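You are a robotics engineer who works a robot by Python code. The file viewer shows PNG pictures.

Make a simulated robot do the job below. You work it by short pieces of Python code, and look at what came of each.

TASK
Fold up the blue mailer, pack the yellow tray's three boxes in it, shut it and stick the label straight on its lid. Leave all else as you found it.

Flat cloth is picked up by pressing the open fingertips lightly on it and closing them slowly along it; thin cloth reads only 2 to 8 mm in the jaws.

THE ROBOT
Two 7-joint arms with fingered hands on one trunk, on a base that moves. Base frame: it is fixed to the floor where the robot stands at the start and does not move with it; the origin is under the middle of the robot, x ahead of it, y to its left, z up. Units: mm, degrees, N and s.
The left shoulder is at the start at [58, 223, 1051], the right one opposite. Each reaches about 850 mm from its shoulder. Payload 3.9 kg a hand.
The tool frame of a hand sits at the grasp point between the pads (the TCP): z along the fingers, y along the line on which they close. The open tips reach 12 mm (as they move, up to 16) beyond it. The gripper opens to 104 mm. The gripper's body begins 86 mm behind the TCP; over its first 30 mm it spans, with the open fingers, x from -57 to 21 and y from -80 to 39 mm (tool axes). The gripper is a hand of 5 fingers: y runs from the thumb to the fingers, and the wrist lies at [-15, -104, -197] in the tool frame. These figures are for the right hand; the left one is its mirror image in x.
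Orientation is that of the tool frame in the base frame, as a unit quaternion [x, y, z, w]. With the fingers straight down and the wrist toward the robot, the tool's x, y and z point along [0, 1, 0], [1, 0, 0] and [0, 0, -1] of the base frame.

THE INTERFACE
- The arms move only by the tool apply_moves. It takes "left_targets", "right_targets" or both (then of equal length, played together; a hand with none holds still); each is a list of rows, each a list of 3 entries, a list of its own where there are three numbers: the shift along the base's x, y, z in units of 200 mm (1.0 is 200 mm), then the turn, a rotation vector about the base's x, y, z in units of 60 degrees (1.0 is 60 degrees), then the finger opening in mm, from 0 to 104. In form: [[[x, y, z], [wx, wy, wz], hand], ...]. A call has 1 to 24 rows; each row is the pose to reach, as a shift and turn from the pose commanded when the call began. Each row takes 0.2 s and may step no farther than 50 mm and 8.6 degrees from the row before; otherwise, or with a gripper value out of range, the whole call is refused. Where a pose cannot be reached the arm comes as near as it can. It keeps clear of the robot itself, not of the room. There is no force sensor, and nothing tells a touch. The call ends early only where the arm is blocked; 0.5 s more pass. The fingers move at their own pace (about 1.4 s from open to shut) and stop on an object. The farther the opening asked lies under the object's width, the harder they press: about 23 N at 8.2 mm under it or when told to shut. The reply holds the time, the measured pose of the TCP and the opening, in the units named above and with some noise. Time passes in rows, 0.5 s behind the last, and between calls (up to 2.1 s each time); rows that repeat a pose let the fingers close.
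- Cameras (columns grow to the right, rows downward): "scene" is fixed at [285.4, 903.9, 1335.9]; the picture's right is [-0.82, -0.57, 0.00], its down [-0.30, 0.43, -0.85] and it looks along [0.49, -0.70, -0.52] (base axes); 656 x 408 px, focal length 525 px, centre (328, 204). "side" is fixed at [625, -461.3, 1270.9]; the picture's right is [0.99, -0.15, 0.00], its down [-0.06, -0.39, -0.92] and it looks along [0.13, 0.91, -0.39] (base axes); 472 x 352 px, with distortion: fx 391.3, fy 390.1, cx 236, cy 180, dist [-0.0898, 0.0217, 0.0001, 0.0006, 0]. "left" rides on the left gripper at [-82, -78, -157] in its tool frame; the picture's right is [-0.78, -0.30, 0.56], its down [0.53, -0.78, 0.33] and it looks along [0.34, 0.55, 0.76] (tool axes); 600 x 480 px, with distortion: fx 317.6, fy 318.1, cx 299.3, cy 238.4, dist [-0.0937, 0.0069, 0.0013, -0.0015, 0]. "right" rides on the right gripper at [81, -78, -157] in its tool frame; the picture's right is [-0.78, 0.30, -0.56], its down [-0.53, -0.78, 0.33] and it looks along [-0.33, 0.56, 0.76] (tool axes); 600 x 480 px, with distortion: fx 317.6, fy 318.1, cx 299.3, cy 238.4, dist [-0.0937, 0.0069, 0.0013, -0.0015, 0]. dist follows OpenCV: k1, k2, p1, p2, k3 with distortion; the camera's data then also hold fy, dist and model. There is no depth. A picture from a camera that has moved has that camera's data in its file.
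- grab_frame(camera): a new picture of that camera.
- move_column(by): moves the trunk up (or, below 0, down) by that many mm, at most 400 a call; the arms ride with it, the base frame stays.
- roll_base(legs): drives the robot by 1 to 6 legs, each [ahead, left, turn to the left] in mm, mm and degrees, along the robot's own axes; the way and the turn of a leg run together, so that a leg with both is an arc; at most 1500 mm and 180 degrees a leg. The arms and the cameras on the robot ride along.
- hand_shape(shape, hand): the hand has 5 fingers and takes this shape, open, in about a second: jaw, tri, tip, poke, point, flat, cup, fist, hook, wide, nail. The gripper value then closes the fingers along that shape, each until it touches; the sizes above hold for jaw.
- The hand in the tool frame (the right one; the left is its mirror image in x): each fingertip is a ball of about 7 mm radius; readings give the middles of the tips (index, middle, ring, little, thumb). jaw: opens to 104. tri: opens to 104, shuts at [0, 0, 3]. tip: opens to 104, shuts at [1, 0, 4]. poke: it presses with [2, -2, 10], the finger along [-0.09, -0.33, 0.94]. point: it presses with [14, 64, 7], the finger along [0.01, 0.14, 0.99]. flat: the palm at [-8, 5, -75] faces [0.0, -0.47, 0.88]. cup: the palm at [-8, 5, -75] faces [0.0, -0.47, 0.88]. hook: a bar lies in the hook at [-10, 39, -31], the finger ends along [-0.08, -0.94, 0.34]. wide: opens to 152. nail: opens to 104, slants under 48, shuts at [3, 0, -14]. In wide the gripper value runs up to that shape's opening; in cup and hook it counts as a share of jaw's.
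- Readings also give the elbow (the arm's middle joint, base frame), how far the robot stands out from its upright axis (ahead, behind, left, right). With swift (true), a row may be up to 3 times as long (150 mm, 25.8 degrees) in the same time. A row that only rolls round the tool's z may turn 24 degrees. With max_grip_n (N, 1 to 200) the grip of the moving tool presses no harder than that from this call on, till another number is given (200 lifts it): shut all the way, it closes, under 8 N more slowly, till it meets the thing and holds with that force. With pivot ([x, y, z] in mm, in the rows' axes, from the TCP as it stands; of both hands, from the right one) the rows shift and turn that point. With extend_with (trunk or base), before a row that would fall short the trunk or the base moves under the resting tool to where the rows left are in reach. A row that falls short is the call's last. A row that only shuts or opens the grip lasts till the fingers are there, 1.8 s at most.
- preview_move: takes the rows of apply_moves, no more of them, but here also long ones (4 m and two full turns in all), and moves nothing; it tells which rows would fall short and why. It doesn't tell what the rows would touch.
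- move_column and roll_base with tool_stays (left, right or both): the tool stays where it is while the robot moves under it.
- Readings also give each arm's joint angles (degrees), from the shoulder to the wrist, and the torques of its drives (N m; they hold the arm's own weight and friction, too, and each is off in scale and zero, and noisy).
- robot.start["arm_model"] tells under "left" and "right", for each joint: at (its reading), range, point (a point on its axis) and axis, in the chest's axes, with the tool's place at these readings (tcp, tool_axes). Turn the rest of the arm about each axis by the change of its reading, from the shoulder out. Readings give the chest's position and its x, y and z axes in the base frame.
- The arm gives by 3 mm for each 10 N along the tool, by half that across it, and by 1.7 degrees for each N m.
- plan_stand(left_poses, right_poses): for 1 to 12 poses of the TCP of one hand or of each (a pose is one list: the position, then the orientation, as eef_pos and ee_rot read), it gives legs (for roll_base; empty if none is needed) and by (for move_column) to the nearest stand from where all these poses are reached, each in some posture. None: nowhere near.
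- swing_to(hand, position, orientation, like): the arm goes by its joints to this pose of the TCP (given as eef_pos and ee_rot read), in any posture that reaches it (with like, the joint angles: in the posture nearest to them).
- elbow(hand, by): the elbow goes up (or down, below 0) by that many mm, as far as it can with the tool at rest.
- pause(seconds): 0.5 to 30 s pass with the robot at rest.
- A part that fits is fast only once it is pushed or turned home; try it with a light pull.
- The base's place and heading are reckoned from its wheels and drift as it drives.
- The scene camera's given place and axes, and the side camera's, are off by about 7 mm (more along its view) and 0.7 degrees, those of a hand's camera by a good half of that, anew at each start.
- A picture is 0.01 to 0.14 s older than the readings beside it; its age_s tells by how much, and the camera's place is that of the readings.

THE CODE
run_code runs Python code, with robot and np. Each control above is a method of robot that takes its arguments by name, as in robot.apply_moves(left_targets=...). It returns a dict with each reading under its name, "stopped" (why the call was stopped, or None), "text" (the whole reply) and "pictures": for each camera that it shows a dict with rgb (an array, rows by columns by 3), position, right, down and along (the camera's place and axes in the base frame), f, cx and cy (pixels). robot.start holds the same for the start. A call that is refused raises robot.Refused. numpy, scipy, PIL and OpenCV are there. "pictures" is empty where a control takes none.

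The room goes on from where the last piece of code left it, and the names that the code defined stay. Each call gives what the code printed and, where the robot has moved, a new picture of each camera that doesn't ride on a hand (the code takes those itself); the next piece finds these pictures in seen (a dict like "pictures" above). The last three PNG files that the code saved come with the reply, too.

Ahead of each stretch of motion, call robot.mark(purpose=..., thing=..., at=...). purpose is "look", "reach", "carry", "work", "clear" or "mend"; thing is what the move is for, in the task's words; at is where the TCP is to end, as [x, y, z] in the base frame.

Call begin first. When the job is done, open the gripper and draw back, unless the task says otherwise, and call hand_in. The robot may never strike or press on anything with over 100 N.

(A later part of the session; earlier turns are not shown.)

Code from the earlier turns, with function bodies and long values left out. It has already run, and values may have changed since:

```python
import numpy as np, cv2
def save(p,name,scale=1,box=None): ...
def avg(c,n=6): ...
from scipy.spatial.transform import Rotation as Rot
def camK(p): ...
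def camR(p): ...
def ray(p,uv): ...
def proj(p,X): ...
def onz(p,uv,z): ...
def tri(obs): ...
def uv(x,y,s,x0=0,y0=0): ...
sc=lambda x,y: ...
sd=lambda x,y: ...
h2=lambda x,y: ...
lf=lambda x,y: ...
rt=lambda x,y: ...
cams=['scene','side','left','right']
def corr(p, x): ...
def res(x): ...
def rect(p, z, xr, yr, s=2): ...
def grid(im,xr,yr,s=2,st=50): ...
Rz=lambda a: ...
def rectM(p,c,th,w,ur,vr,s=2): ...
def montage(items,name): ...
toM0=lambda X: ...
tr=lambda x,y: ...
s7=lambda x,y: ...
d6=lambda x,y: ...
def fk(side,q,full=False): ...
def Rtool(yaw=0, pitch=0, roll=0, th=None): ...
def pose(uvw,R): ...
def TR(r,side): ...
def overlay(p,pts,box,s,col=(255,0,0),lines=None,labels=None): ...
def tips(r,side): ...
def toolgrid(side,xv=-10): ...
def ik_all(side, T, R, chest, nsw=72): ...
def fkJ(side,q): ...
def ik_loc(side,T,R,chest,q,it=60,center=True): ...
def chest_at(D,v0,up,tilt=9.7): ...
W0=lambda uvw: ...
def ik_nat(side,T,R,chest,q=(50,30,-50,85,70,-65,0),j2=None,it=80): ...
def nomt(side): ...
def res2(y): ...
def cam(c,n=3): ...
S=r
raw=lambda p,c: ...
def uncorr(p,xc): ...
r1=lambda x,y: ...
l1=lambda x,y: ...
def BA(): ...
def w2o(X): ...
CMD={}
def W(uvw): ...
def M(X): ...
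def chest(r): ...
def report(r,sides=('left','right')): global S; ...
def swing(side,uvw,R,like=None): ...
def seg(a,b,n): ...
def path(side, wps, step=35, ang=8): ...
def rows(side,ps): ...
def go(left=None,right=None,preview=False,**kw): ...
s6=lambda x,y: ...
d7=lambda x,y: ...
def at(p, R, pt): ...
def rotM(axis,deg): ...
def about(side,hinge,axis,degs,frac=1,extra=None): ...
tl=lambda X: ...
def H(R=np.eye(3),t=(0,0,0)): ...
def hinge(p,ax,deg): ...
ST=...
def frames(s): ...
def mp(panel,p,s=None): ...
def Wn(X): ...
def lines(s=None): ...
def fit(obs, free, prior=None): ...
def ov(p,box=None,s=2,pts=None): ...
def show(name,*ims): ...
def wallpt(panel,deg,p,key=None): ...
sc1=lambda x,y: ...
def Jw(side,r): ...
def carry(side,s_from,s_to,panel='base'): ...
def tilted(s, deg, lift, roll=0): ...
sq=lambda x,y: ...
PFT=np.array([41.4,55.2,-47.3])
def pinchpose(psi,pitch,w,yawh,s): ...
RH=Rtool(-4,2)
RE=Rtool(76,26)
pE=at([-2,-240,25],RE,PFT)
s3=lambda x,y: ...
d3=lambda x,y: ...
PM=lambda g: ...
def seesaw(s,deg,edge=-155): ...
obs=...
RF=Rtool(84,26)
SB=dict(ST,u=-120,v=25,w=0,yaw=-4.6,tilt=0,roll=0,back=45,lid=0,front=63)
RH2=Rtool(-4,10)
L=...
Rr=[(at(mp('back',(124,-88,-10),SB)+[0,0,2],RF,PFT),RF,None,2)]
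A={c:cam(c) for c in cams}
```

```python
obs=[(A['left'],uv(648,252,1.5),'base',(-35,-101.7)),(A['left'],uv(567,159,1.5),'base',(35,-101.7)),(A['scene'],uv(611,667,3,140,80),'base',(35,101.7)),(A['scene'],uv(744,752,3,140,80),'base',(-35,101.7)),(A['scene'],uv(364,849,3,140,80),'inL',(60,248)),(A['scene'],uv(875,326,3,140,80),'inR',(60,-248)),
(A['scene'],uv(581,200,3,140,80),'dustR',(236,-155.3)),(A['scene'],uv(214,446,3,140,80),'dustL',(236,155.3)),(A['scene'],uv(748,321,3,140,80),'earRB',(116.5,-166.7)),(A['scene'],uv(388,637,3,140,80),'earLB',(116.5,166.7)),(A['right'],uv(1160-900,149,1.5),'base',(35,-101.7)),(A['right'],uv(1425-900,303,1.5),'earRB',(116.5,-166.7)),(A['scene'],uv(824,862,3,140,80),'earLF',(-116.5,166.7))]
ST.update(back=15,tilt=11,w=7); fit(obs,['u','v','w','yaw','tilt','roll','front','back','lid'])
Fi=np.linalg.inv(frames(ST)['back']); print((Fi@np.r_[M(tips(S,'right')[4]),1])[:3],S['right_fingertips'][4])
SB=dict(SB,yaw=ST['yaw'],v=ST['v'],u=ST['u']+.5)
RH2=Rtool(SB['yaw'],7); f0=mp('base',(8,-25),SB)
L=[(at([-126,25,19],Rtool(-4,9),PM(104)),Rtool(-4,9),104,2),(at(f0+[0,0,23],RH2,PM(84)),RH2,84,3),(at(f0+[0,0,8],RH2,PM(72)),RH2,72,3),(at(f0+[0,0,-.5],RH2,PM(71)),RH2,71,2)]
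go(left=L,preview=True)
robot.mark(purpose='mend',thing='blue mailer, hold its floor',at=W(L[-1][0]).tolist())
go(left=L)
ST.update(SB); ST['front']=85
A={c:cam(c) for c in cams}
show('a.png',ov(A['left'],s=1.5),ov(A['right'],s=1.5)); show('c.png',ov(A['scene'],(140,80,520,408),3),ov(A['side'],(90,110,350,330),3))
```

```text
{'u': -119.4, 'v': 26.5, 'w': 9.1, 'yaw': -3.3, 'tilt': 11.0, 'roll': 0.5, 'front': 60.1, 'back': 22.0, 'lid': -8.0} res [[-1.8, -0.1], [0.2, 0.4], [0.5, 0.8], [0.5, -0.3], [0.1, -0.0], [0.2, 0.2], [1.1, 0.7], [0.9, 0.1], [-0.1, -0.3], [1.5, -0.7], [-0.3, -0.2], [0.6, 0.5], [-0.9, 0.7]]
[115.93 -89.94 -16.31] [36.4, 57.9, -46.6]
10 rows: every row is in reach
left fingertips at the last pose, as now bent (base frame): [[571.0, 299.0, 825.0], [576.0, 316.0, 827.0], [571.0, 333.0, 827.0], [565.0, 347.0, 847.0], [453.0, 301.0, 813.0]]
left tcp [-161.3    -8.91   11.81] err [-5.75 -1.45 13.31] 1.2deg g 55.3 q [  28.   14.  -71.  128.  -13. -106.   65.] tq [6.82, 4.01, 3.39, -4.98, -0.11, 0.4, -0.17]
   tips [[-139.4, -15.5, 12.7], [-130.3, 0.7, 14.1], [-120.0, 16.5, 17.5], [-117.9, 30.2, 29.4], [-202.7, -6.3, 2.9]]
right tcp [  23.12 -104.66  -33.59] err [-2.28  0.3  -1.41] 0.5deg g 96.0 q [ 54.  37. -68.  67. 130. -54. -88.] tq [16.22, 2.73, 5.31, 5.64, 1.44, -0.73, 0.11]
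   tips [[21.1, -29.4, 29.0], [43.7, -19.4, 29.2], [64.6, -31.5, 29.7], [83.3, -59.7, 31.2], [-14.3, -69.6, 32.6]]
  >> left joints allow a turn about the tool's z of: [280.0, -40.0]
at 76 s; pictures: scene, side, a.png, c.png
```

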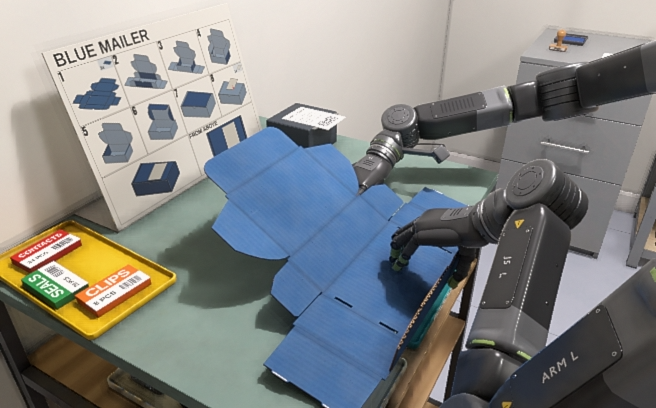

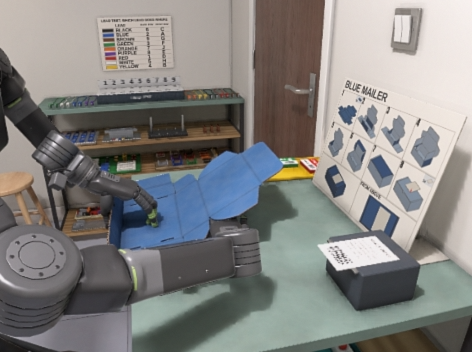

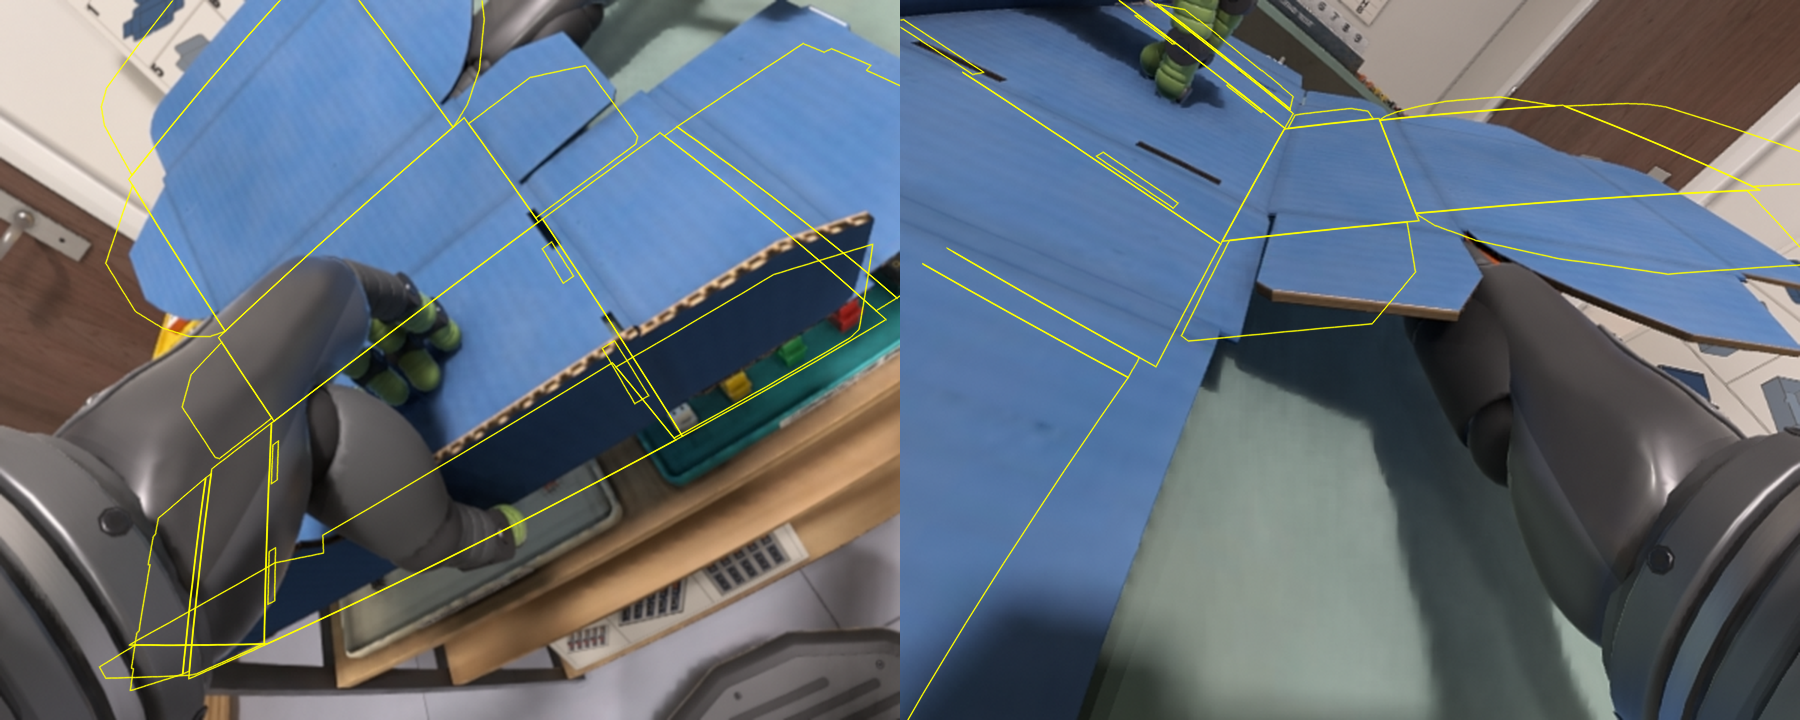

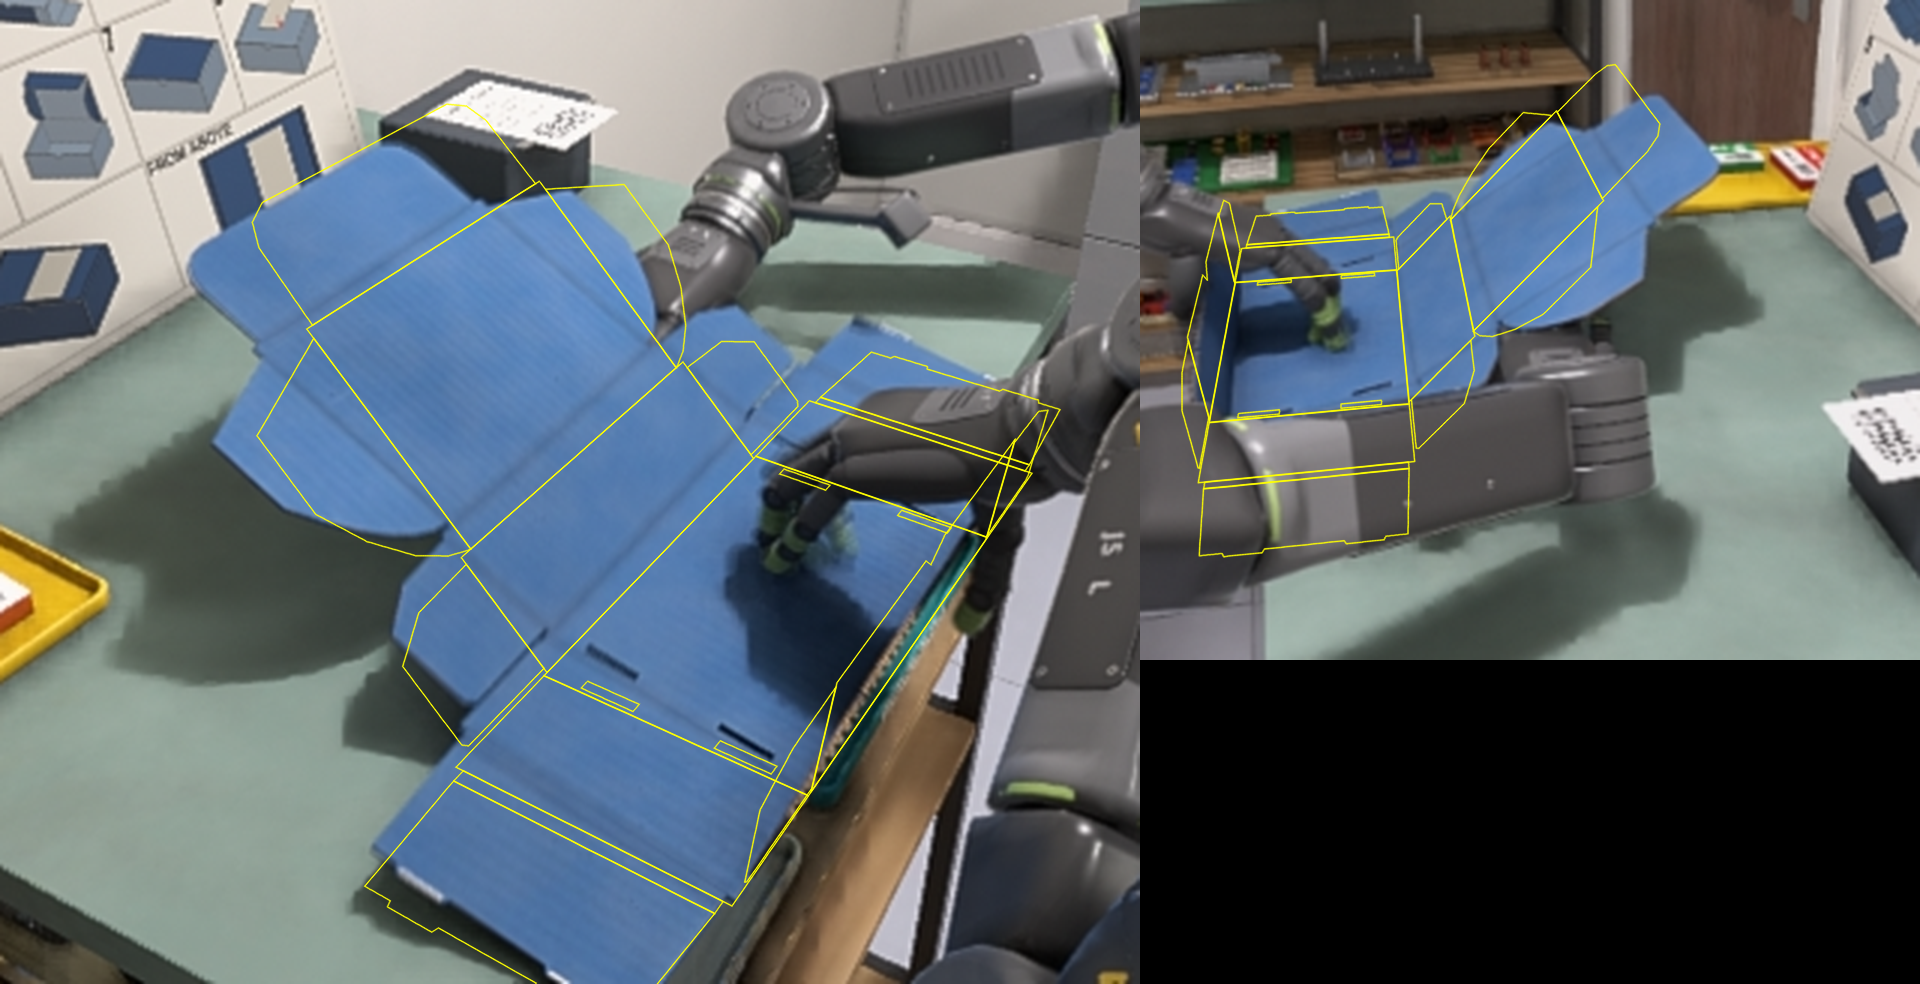

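```python
obs=[(A['scene'],uv(612,662,3,140,80),'base',(35,101.7)),(A['scene'],uv(745,741,3,140,80),'base',(-35,101.7)),(A['scene'],uv(374,849,3,140,80),'inL',(60,248)),(A['scene'],uv(857,316,3,140,80),'inR',(60,-248)),
(A['scene'],uv(570,192,3,140,80),'dustR',(236,-155.3)),(A['scene'],uv(212,441,3,140,80),'dustL',(236,155.3)),(A['scene'],uv(738,308,3,140,80),'earRB',(116.5,-166.7)),(A['scene'],uv(393,635,3,140,80),'earLB',(116.5,166.7)),(A['right'],uv(1178-900,163,1.5),'base',(35,-101.7)),(A['right'],uv(1461-900,310,1.5),'earRB',(116.5,-166.7)),(A['left'],uv(869,214,1.5),'earRF',(-116.5,-166.7,-1)),(A['left'],uv(543,226,1.5),'base',(35,-101.7))]
ST.update(back=20,tilt=11,w=9,lid=-5); fit(obs,['u','v','w','yaw','tilt','roll','front','back','lid','earRB'])
SB=dict(ST,u=ST['u']+1,w=0,tilt=0,roll=0,back=45,lid=0,front=66,earRB=0); yb=SB['yaw']; print(SB['u'],SB['v'])
pL=M(CMD['left'][0]); f0=mp('base',(45,-25),SB); f1=mp('base',(45,-25,7.3),seesaw(SB,14))
RT=lambda p:Rtool(yb,p,3)
L=[(pL+[-6,0,25],None,78,2),(pL+[-4,0,85],Rtool(yb,5),90,2),(at(f1+[0,0,62],RT(6),PM(90)),RT(6),90,2),(at(f1+[0,0,8],RT(10),PM(90)),RT(10),90,3),(at(f1+[0,0,-3],RT(11),PM(90)),RT(11),90,2),(at(f0+[0,0,1.5],RT(-2),PM(90)),RT(-2),90,5)]
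RF=Rtool(88+yb,31)
Rr=[(at(mp('back',(124,-88,-10),SB)+[0,0,1],RF,PFT),RF,None,6)]
print(f0,f1,[w[0] for w in L])
go(left=L,right=Rr,preview=True)
```

```text
{'u': -113.6, 'v': 21.4, 'w': 9.0, 'yaw': -1.6, 'tilt': 9.7, 'roll': 0.3, 'front': 93.1, 'back': 24.3, 'lid': -6.1, 'earRB': 4.2} res [[-0.4, 0.7], [0.2, -0.4], [-0.8, -0.2], [0.1, 1.3], [0.6, 0.4], [1.1, 0.4], [-0.4, 0.8], [0.1, -0.2], [-0.5, -0.3], [1.5, 0.1], [0.1, -0.1], [0.0, 1.4]]
-112.6469350348035 21.434711063525107
[-68.34  -4.78   0.  ] [-73.17  -4.78  27.99] [array([-161.55,   -7.47,   23.5 ]), array([-159.55,   -7.47,   83.5 ]), array([-125.72,  -14.56,   88.13]), array([-125.46,  -14.57,   30.49]), array([-125.36,  -14.57,   18.59]), array([-120.64,  -14.57,    6.94])]
16 rows: every row is in reach
left fingertips at the last pose, as now bent (base frame): [[598.0, 296.0, 824.0], [585.0, 311.0, 827.0], [586.0, 329.0, 830.0], [584.0, 342.0, 841.0], [510.0, 297.0, 828.0]]
right fingertips at the last pose, as now bent (base frame): [[700.0, 302.0, 857.0], [723.0, 313.0, 858.0], [745.0, 304.0, 858.0], [768.0, 279.0, 857.0], [673.0, 256.0, 855.0]]
at 76 s; pictures: scene, side
```

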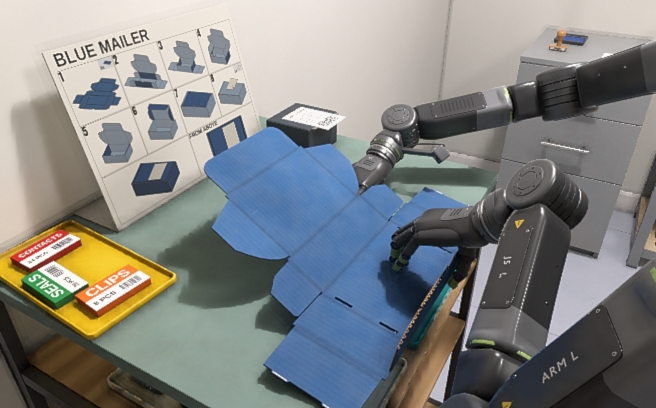

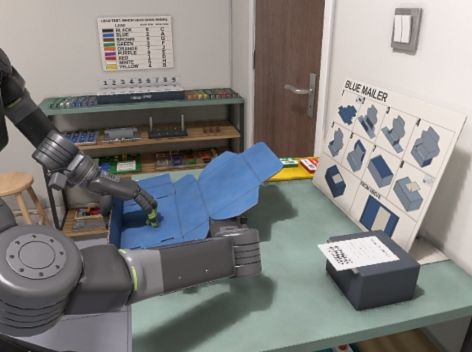

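```python
import inspect
print(ST)
print(SB)
for w in L: print(np.round(w[0],1), w[2:], None if w[1] is None else np.round(w[1],2).tolist())
for w in Rr: print(np.round(w[0],1), w[2:], None if w[1] is None else np.round(w[1],2).tolist())
A={c:cam(c) for c in cams}
print(cams)
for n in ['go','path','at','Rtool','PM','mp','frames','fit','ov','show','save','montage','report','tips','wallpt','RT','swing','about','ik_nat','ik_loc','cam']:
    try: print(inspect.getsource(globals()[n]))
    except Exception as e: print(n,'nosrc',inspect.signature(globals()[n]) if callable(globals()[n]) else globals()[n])
```

```text
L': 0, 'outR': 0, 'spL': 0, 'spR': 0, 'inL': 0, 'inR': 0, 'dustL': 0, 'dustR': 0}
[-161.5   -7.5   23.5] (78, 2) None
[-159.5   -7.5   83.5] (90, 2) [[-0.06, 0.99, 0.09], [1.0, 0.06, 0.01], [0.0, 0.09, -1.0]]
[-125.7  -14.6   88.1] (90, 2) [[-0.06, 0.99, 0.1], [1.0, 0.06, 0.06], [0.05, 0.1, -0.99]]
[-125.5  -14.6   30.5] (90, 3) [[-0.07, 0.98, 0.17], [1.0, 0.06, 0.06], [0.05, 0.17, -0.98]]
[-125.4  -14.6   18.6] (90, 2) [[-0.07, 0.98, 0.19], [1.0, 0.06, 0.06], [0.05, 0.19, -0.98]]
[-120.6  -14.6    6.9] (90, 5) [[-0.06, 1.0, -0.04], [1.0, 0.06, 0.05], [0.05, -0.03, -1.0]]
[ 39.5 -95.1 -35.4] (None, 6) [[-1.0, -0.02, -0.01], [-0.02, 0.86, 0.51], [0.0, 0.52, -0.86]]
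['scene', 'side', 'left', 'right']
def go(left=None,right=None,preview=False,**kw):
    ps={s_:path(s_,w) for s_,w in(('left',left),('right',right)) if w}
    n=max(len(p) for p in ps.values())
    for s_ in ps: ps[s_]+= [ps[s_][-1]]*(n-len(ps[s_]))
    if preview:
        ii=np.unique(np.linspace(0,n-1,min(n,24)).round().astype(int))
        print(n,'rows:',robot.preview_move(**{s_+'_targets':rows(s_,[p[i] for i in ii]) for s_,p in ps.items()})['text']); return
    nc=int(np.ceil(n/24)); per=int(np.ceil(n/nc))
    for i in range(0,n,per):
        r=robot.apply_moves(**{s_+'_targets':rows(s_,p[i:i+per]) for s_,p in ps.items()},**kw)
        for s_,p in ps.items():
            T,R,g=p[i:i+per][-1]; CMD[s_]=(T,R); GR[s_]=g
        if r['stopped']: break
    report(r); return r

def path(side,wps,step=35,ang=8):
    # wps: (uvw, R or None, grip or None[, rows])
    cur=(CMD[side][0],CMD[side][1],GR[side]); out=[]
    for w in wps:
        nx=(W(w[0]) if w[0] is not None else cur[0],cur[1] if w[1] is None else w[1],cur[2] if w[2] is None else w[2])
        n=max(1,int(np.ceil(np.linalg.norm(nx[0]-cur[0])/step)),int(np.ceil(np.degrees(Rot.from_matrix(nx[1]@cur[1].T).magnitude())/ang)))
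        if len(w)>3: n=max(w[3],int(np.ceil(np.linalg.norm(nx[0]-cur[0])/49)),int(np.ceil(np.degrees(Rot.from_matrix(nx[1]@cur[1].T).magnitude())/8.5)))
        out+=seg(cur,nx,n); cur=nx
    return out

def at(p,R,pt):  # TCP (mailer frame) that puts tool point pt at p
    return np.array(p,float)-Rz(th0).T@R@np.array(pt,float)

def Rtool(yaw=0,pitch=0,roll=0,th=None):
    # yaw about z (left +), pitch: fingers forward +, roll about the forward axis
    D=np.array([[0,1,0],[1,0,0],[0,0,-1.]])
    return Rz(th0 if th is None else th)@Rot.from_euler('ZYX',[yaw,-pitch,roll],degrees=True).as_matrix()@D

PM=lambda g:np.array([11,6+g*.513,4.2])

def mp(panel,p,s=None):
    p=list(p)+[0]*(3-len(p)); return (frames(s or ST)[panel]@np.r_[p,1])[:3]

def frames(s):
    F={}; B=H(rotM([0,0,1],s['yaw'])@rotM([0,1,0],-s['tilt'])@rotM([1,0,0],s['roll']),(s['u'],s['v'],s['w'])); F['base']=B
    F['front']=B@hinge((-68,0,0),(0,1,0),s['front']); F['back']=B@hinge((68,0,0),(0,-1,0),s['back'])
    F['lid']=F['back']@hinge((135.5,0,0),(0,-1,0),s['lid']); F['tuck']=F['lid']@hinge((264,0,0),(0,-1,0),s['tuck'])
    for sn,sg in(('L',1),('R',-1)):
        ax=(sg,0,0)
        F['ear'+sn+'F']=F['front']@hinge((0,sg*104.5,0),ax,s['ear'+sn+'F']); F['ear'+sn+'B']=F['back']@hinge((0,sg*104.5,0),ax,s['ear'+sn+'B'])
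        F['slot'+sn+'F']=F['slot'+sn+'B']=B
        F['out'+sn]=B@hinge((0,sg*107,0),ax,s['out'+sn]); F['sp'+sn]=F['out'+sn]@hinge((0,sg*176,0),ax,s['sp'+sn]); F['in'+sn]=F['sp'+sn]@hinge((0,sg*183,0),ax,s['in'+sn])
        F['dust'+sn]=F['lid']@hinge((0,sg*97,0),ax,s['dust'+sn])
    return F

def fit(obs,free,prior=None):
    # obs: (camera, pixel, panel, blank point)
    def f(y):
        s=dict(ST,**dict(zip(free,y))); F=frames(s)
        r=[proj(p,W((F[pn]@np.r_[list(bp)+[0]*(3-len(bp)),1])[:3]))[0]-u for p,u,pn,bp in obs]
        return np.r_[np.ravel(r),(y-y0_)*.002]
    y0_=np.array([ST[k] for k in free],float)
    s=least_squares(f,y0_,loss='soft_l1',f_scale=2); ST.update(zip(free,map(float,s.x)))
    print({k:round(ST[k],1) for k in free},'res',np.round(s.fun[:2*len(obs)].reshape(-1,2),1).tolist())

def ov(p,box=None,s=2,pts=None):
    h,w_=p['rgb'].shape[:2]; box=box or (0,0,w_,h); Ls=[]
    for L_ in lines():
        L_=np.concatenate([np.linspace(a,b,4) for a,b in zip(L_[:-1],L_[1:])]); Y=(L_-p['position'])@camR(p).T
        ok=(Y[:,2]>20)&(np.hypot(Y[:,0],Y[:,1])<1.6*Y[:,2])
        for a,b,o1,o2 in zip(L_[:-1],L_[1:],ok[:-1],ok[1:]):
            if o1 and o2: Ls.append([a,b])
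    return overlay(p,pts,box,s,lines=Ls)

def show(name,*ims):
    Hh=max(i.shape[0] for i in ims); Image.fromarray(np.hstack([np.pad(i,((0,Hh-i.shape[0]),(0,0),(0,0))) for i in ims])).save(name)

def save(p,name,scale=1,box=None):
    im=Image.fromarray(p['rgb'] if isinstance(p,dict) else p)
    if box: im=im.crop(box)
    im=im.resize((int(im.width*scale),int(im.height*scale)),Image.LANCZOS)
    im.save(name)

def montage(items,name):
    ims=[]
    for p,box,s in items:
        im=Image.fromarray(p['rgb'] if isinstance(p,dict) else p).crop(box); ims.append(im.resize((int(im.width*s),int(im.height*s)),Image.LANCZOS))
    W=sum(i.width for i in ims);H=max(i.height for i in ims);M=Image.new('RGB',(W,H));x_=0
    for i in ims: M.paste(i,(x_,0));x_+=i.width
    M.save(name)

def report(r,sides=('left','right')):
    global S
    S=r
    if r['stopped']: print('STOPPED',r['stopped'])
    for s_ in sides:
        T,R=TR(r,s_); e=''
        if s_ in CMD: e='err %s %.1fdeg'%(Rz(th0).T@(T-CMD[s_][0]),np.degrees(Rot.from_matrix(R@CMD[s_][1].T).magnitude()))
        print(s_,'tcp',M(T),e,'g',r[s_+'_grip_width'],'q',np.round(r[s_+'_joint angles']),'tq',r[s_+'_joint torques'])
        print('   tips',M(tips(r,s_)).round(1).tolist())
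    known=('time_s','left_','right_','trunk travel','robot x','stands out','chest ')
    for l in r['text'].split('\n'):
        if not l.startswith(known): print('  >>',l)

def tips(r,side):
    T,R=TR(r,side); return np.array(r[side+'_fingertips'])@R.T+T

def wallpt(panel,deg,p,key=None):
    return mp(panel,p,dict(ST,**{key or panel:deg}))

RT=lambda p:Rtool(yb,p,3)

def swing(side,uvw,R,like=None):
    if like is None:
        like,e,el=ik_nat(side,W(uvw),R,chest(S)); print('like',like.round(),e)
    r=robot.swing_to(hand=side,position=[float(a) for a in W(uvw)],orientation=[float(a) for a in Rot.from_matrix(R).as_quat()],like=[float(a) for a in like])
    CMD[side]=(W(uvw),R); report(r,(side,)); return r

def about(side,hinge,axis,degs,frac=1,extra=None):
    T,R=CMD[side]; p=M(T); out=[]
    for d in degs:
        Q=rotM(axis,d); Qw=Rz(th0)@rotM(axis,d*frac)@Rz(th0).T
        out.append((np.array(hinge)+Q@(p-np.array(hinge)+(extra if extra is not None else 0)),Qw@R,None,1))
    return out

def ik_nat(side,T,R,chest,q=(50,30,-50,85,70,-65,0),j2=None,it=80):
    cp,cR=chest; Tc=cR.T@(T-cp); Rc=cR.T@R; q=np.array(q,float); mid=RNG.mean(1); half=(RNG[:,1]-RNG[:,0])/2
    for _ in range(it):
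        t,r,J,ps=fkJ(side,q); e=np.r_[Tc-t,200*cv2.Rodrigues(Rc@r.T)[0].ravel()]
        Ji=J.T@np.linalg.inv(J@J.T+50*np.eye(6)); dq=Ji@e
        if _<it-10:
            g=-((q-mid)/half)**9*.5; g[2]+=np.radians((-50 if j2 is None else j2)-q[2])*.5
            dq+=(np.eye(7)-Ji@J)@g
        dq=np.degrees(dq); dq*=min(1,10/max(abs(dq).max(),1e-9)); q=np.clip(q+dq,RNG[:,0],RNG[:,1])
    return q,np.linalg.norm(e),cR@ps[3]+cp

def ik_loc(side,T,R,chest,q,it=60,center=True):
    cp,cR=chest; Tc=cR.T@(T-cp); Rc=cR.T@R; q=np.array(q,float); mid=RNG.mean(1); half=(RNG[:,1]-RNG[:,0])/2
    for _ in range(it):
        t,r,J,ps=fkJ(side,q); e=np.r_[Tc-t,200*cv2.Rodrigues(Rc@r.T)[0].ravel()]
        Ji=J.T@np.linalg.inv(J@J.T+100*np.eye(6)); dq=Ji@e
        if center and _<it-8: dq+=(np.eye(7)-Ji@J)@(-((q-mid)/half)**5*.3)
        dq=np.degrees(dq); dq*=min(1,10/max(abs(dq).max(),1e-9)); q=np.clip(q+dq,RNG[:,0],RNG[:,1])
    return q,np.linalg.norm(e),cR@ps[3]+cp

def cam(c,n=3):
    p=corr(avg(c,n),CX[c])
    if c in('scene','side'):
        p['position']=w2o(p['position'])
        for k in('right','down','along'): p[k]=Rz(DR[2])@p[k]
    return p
at 76 s; pictures: none, as the robot has not moved
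```

```python
print({k:round(v,1) for k,v in ST.items()}); print({k:round(v,1) for k,v in SB.items()})
show('a.png',ov(A['scene'],s=1.5),ov(A['side'],s=1.8))
show('b.png',ov(A['left'],s=1.5),ov(A['right'],s=1.5))
report(S)
```

```text
{'u': -113.6, 'v': 21.4, 'w': 9.0, 'yaw': -1.6, 'tilt': 9.7, 'roll': 0.3, 'front': 93.1, 'back': 24.3, 'lid': -6.1, 'tuck': 0, 'earLF': 0, 'earRF': 0, 'earLB': 0, 'earRB': 4.2, 'outL': 0, 'outR': 0, 'spL': 0, 'spR': 0, 'inL': 0, 'inR': 0, 'dustL': 0, 'dustR': 0}
{'u': -112.6, 'v': 21.4, 'w': 0, 'yaw': -1.6, 'tilt': 0, 'roll': 0, 'front': 66, 'back': 45, 'lid': 0, 'tuck': 0, 'earLF': 0, 'earRF': 0, 'earLB': 0, 'earRB': 0, 'outL': 0, 'outR': 0, 'spL': 0, 'spR': 0, 'inL': 0, 'inR': 0, 'dustL': 0, 'dustR': 0}
left tcp [-161.3    -8.91   11.81] err [-5.75 -1.45 13.31] 1.2deg g 55.3 q [  28.   14.  -71.  128.  -13. -106.   65.] tq [6.82, 4.01, 3.39, -4.98, -0.11, 0.4, -0.17]
   tips [[-139.4, -15.5, 12.7], [-130.3, 0.7, 14.1], [-120.0, 16.5, 17.5], [-117.9, 30.2, 29.4], [-202.7, -6.3, 2.9]]
right tcp [  23.12 -104.66  -33.59] err [-2.28  0.3  -1.41] 0.5deg g 96.0 q [ 54.  37. -68.  67. 130. -54. -88.] tq [16.22, 2.73, 5.31, 5.64, 1.44, -0.73, 0.11]
   tips [[21.1, -29.4, 29.0], [43.7, -19.4, 29.2], [64.6, -31.5, 29.7], [83.3, -59.7, 31.2], [-14.3, -69.6, 32.6]]
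  >> left joints allow a turn about the tool's z of: [280.0, -40.0]
at 76 s; pictures: a.png, b.png
```

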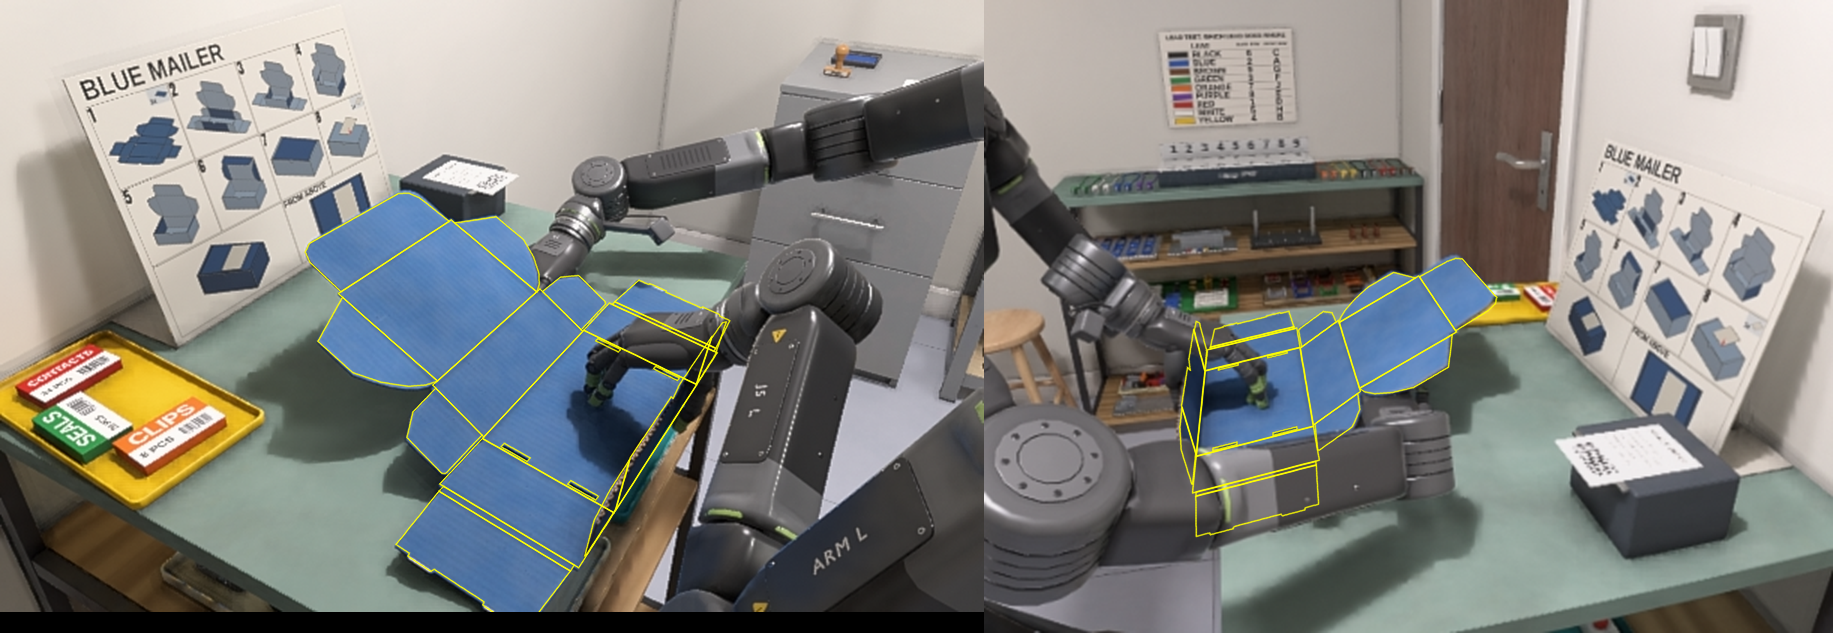

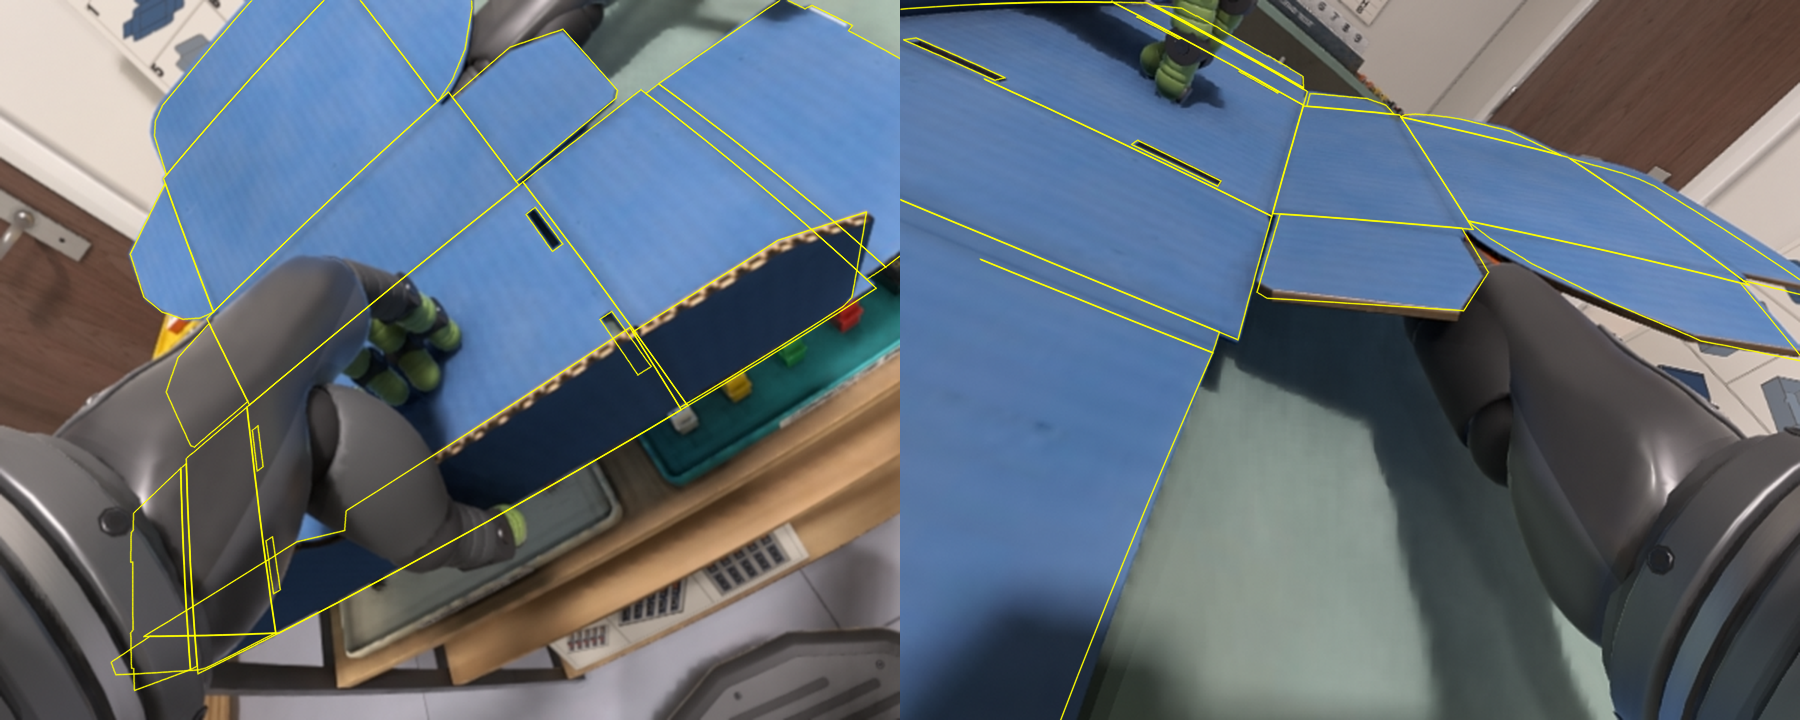

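```python
robot.mark(purpose='mend',thing='blue mailer',at=W(L[-1][0]).tolist())
go(left=L,right=Rr)
A={c:cam(c) for c in cams}
ST.update(SB)
show('a.png',ov(A['scene'],s=1.5),ov(A['side'],s=1.8))
show('b.png',ov(A['left'],s=1.5),ov(A['right'],s=1.5))
```

```text
left tcp [-119.27  -16.22   24.81] err [ 1.37 -1.65 17.87] 4.1deg g 84.5 q [  21.    0.  -52.  120.  -17. -107.   43.] tq [-1.55, 3.39, 0.12, -7.32, 2.04, -1.73, -0.39]
   tips [[-71.3, -21.9, 22.3], [-69.5, -5.7, 23.9], [-71.7, 10.2, 26.8], [-71.3, 24.3, 42.1], [-170.2, -15.4, 19.7]]
right tcp [ 39.82 -97.16 -44.49] err [ 0.34 -2.03 -9.04] 1.0deg g 96.0 q [ 53.  31. -65.  55. 133. -62. -96.] tq [21.55, 0.4, 8.12, 8.82, 3.62, -2.34, 0.44]
   tips [[33.8, -25.9, 23.7], [56.3, -15.9, 24.5], [77.7, -27.1, 24.3], [97.7, -54.4, 23.9], [4.1, -69.1, 21.9]]
  >> left joints allow a turn about the tool's z of: [250.0, -20.0]
  >> right joints allow a turn about the tool's z of: [50.0, -50.0]
at 80 s; pictures: scene, side, a.png, b.png
```

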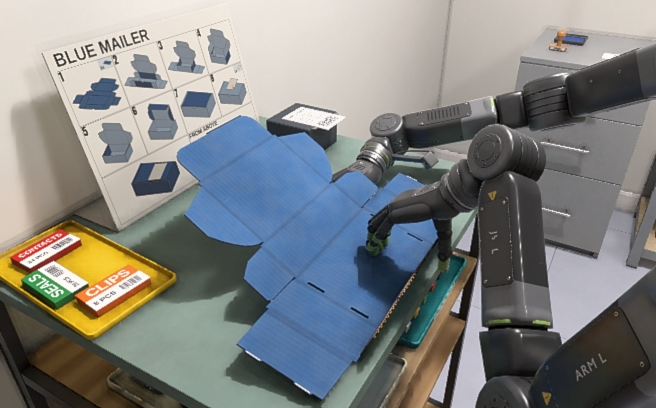

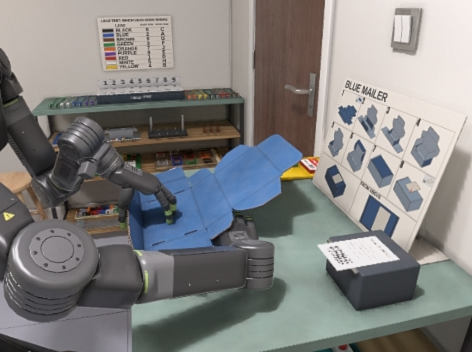

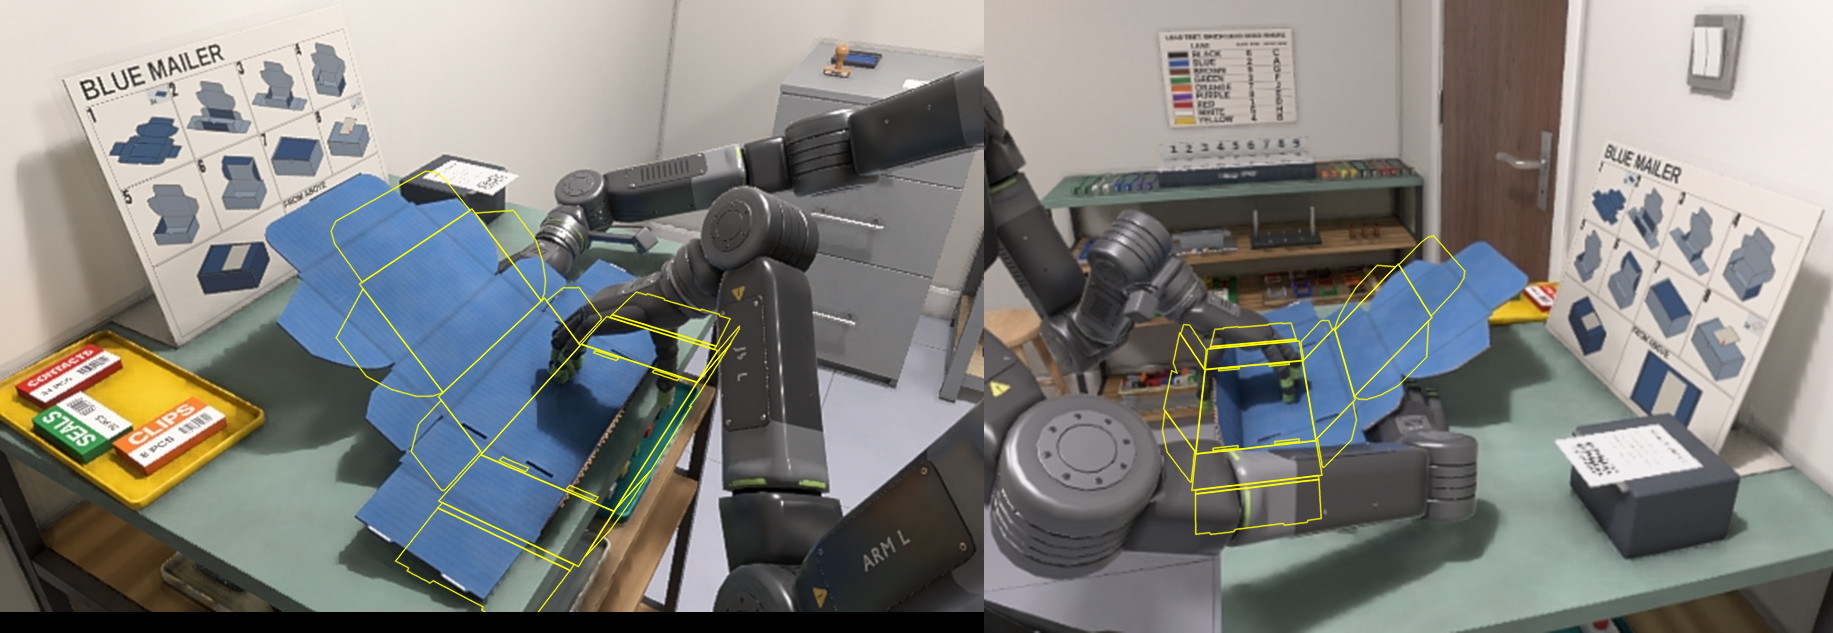

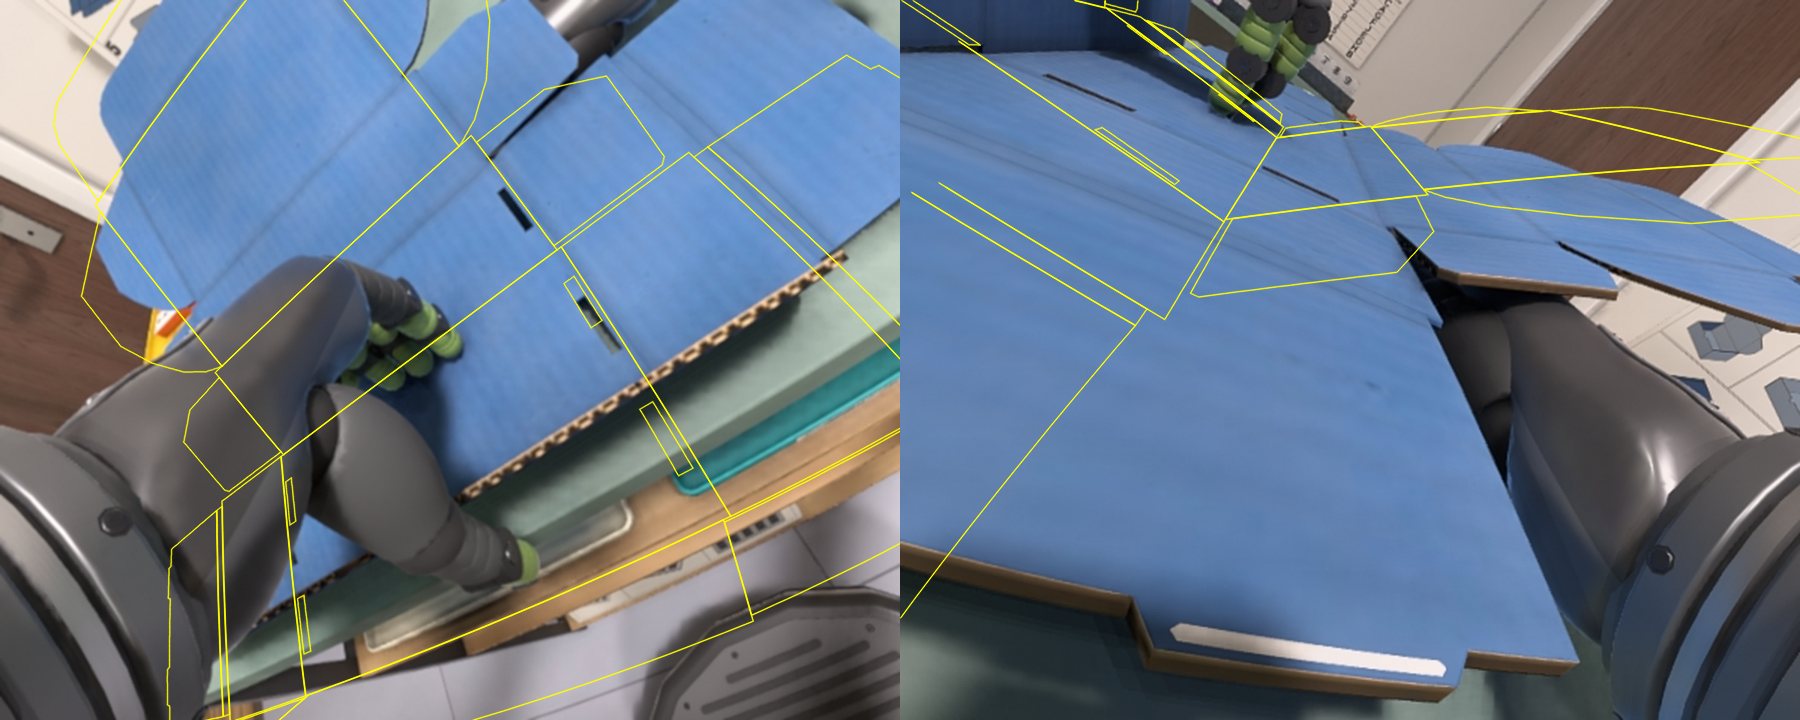

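```python
save(A['scene'],'a.png',4,(160,100,480,408)); save(A['left'],'b.png',2.5); save(A['right'],'c.png',2.5)
```

```text
at 80 s; pictures: a.png, b.png, c.png
```

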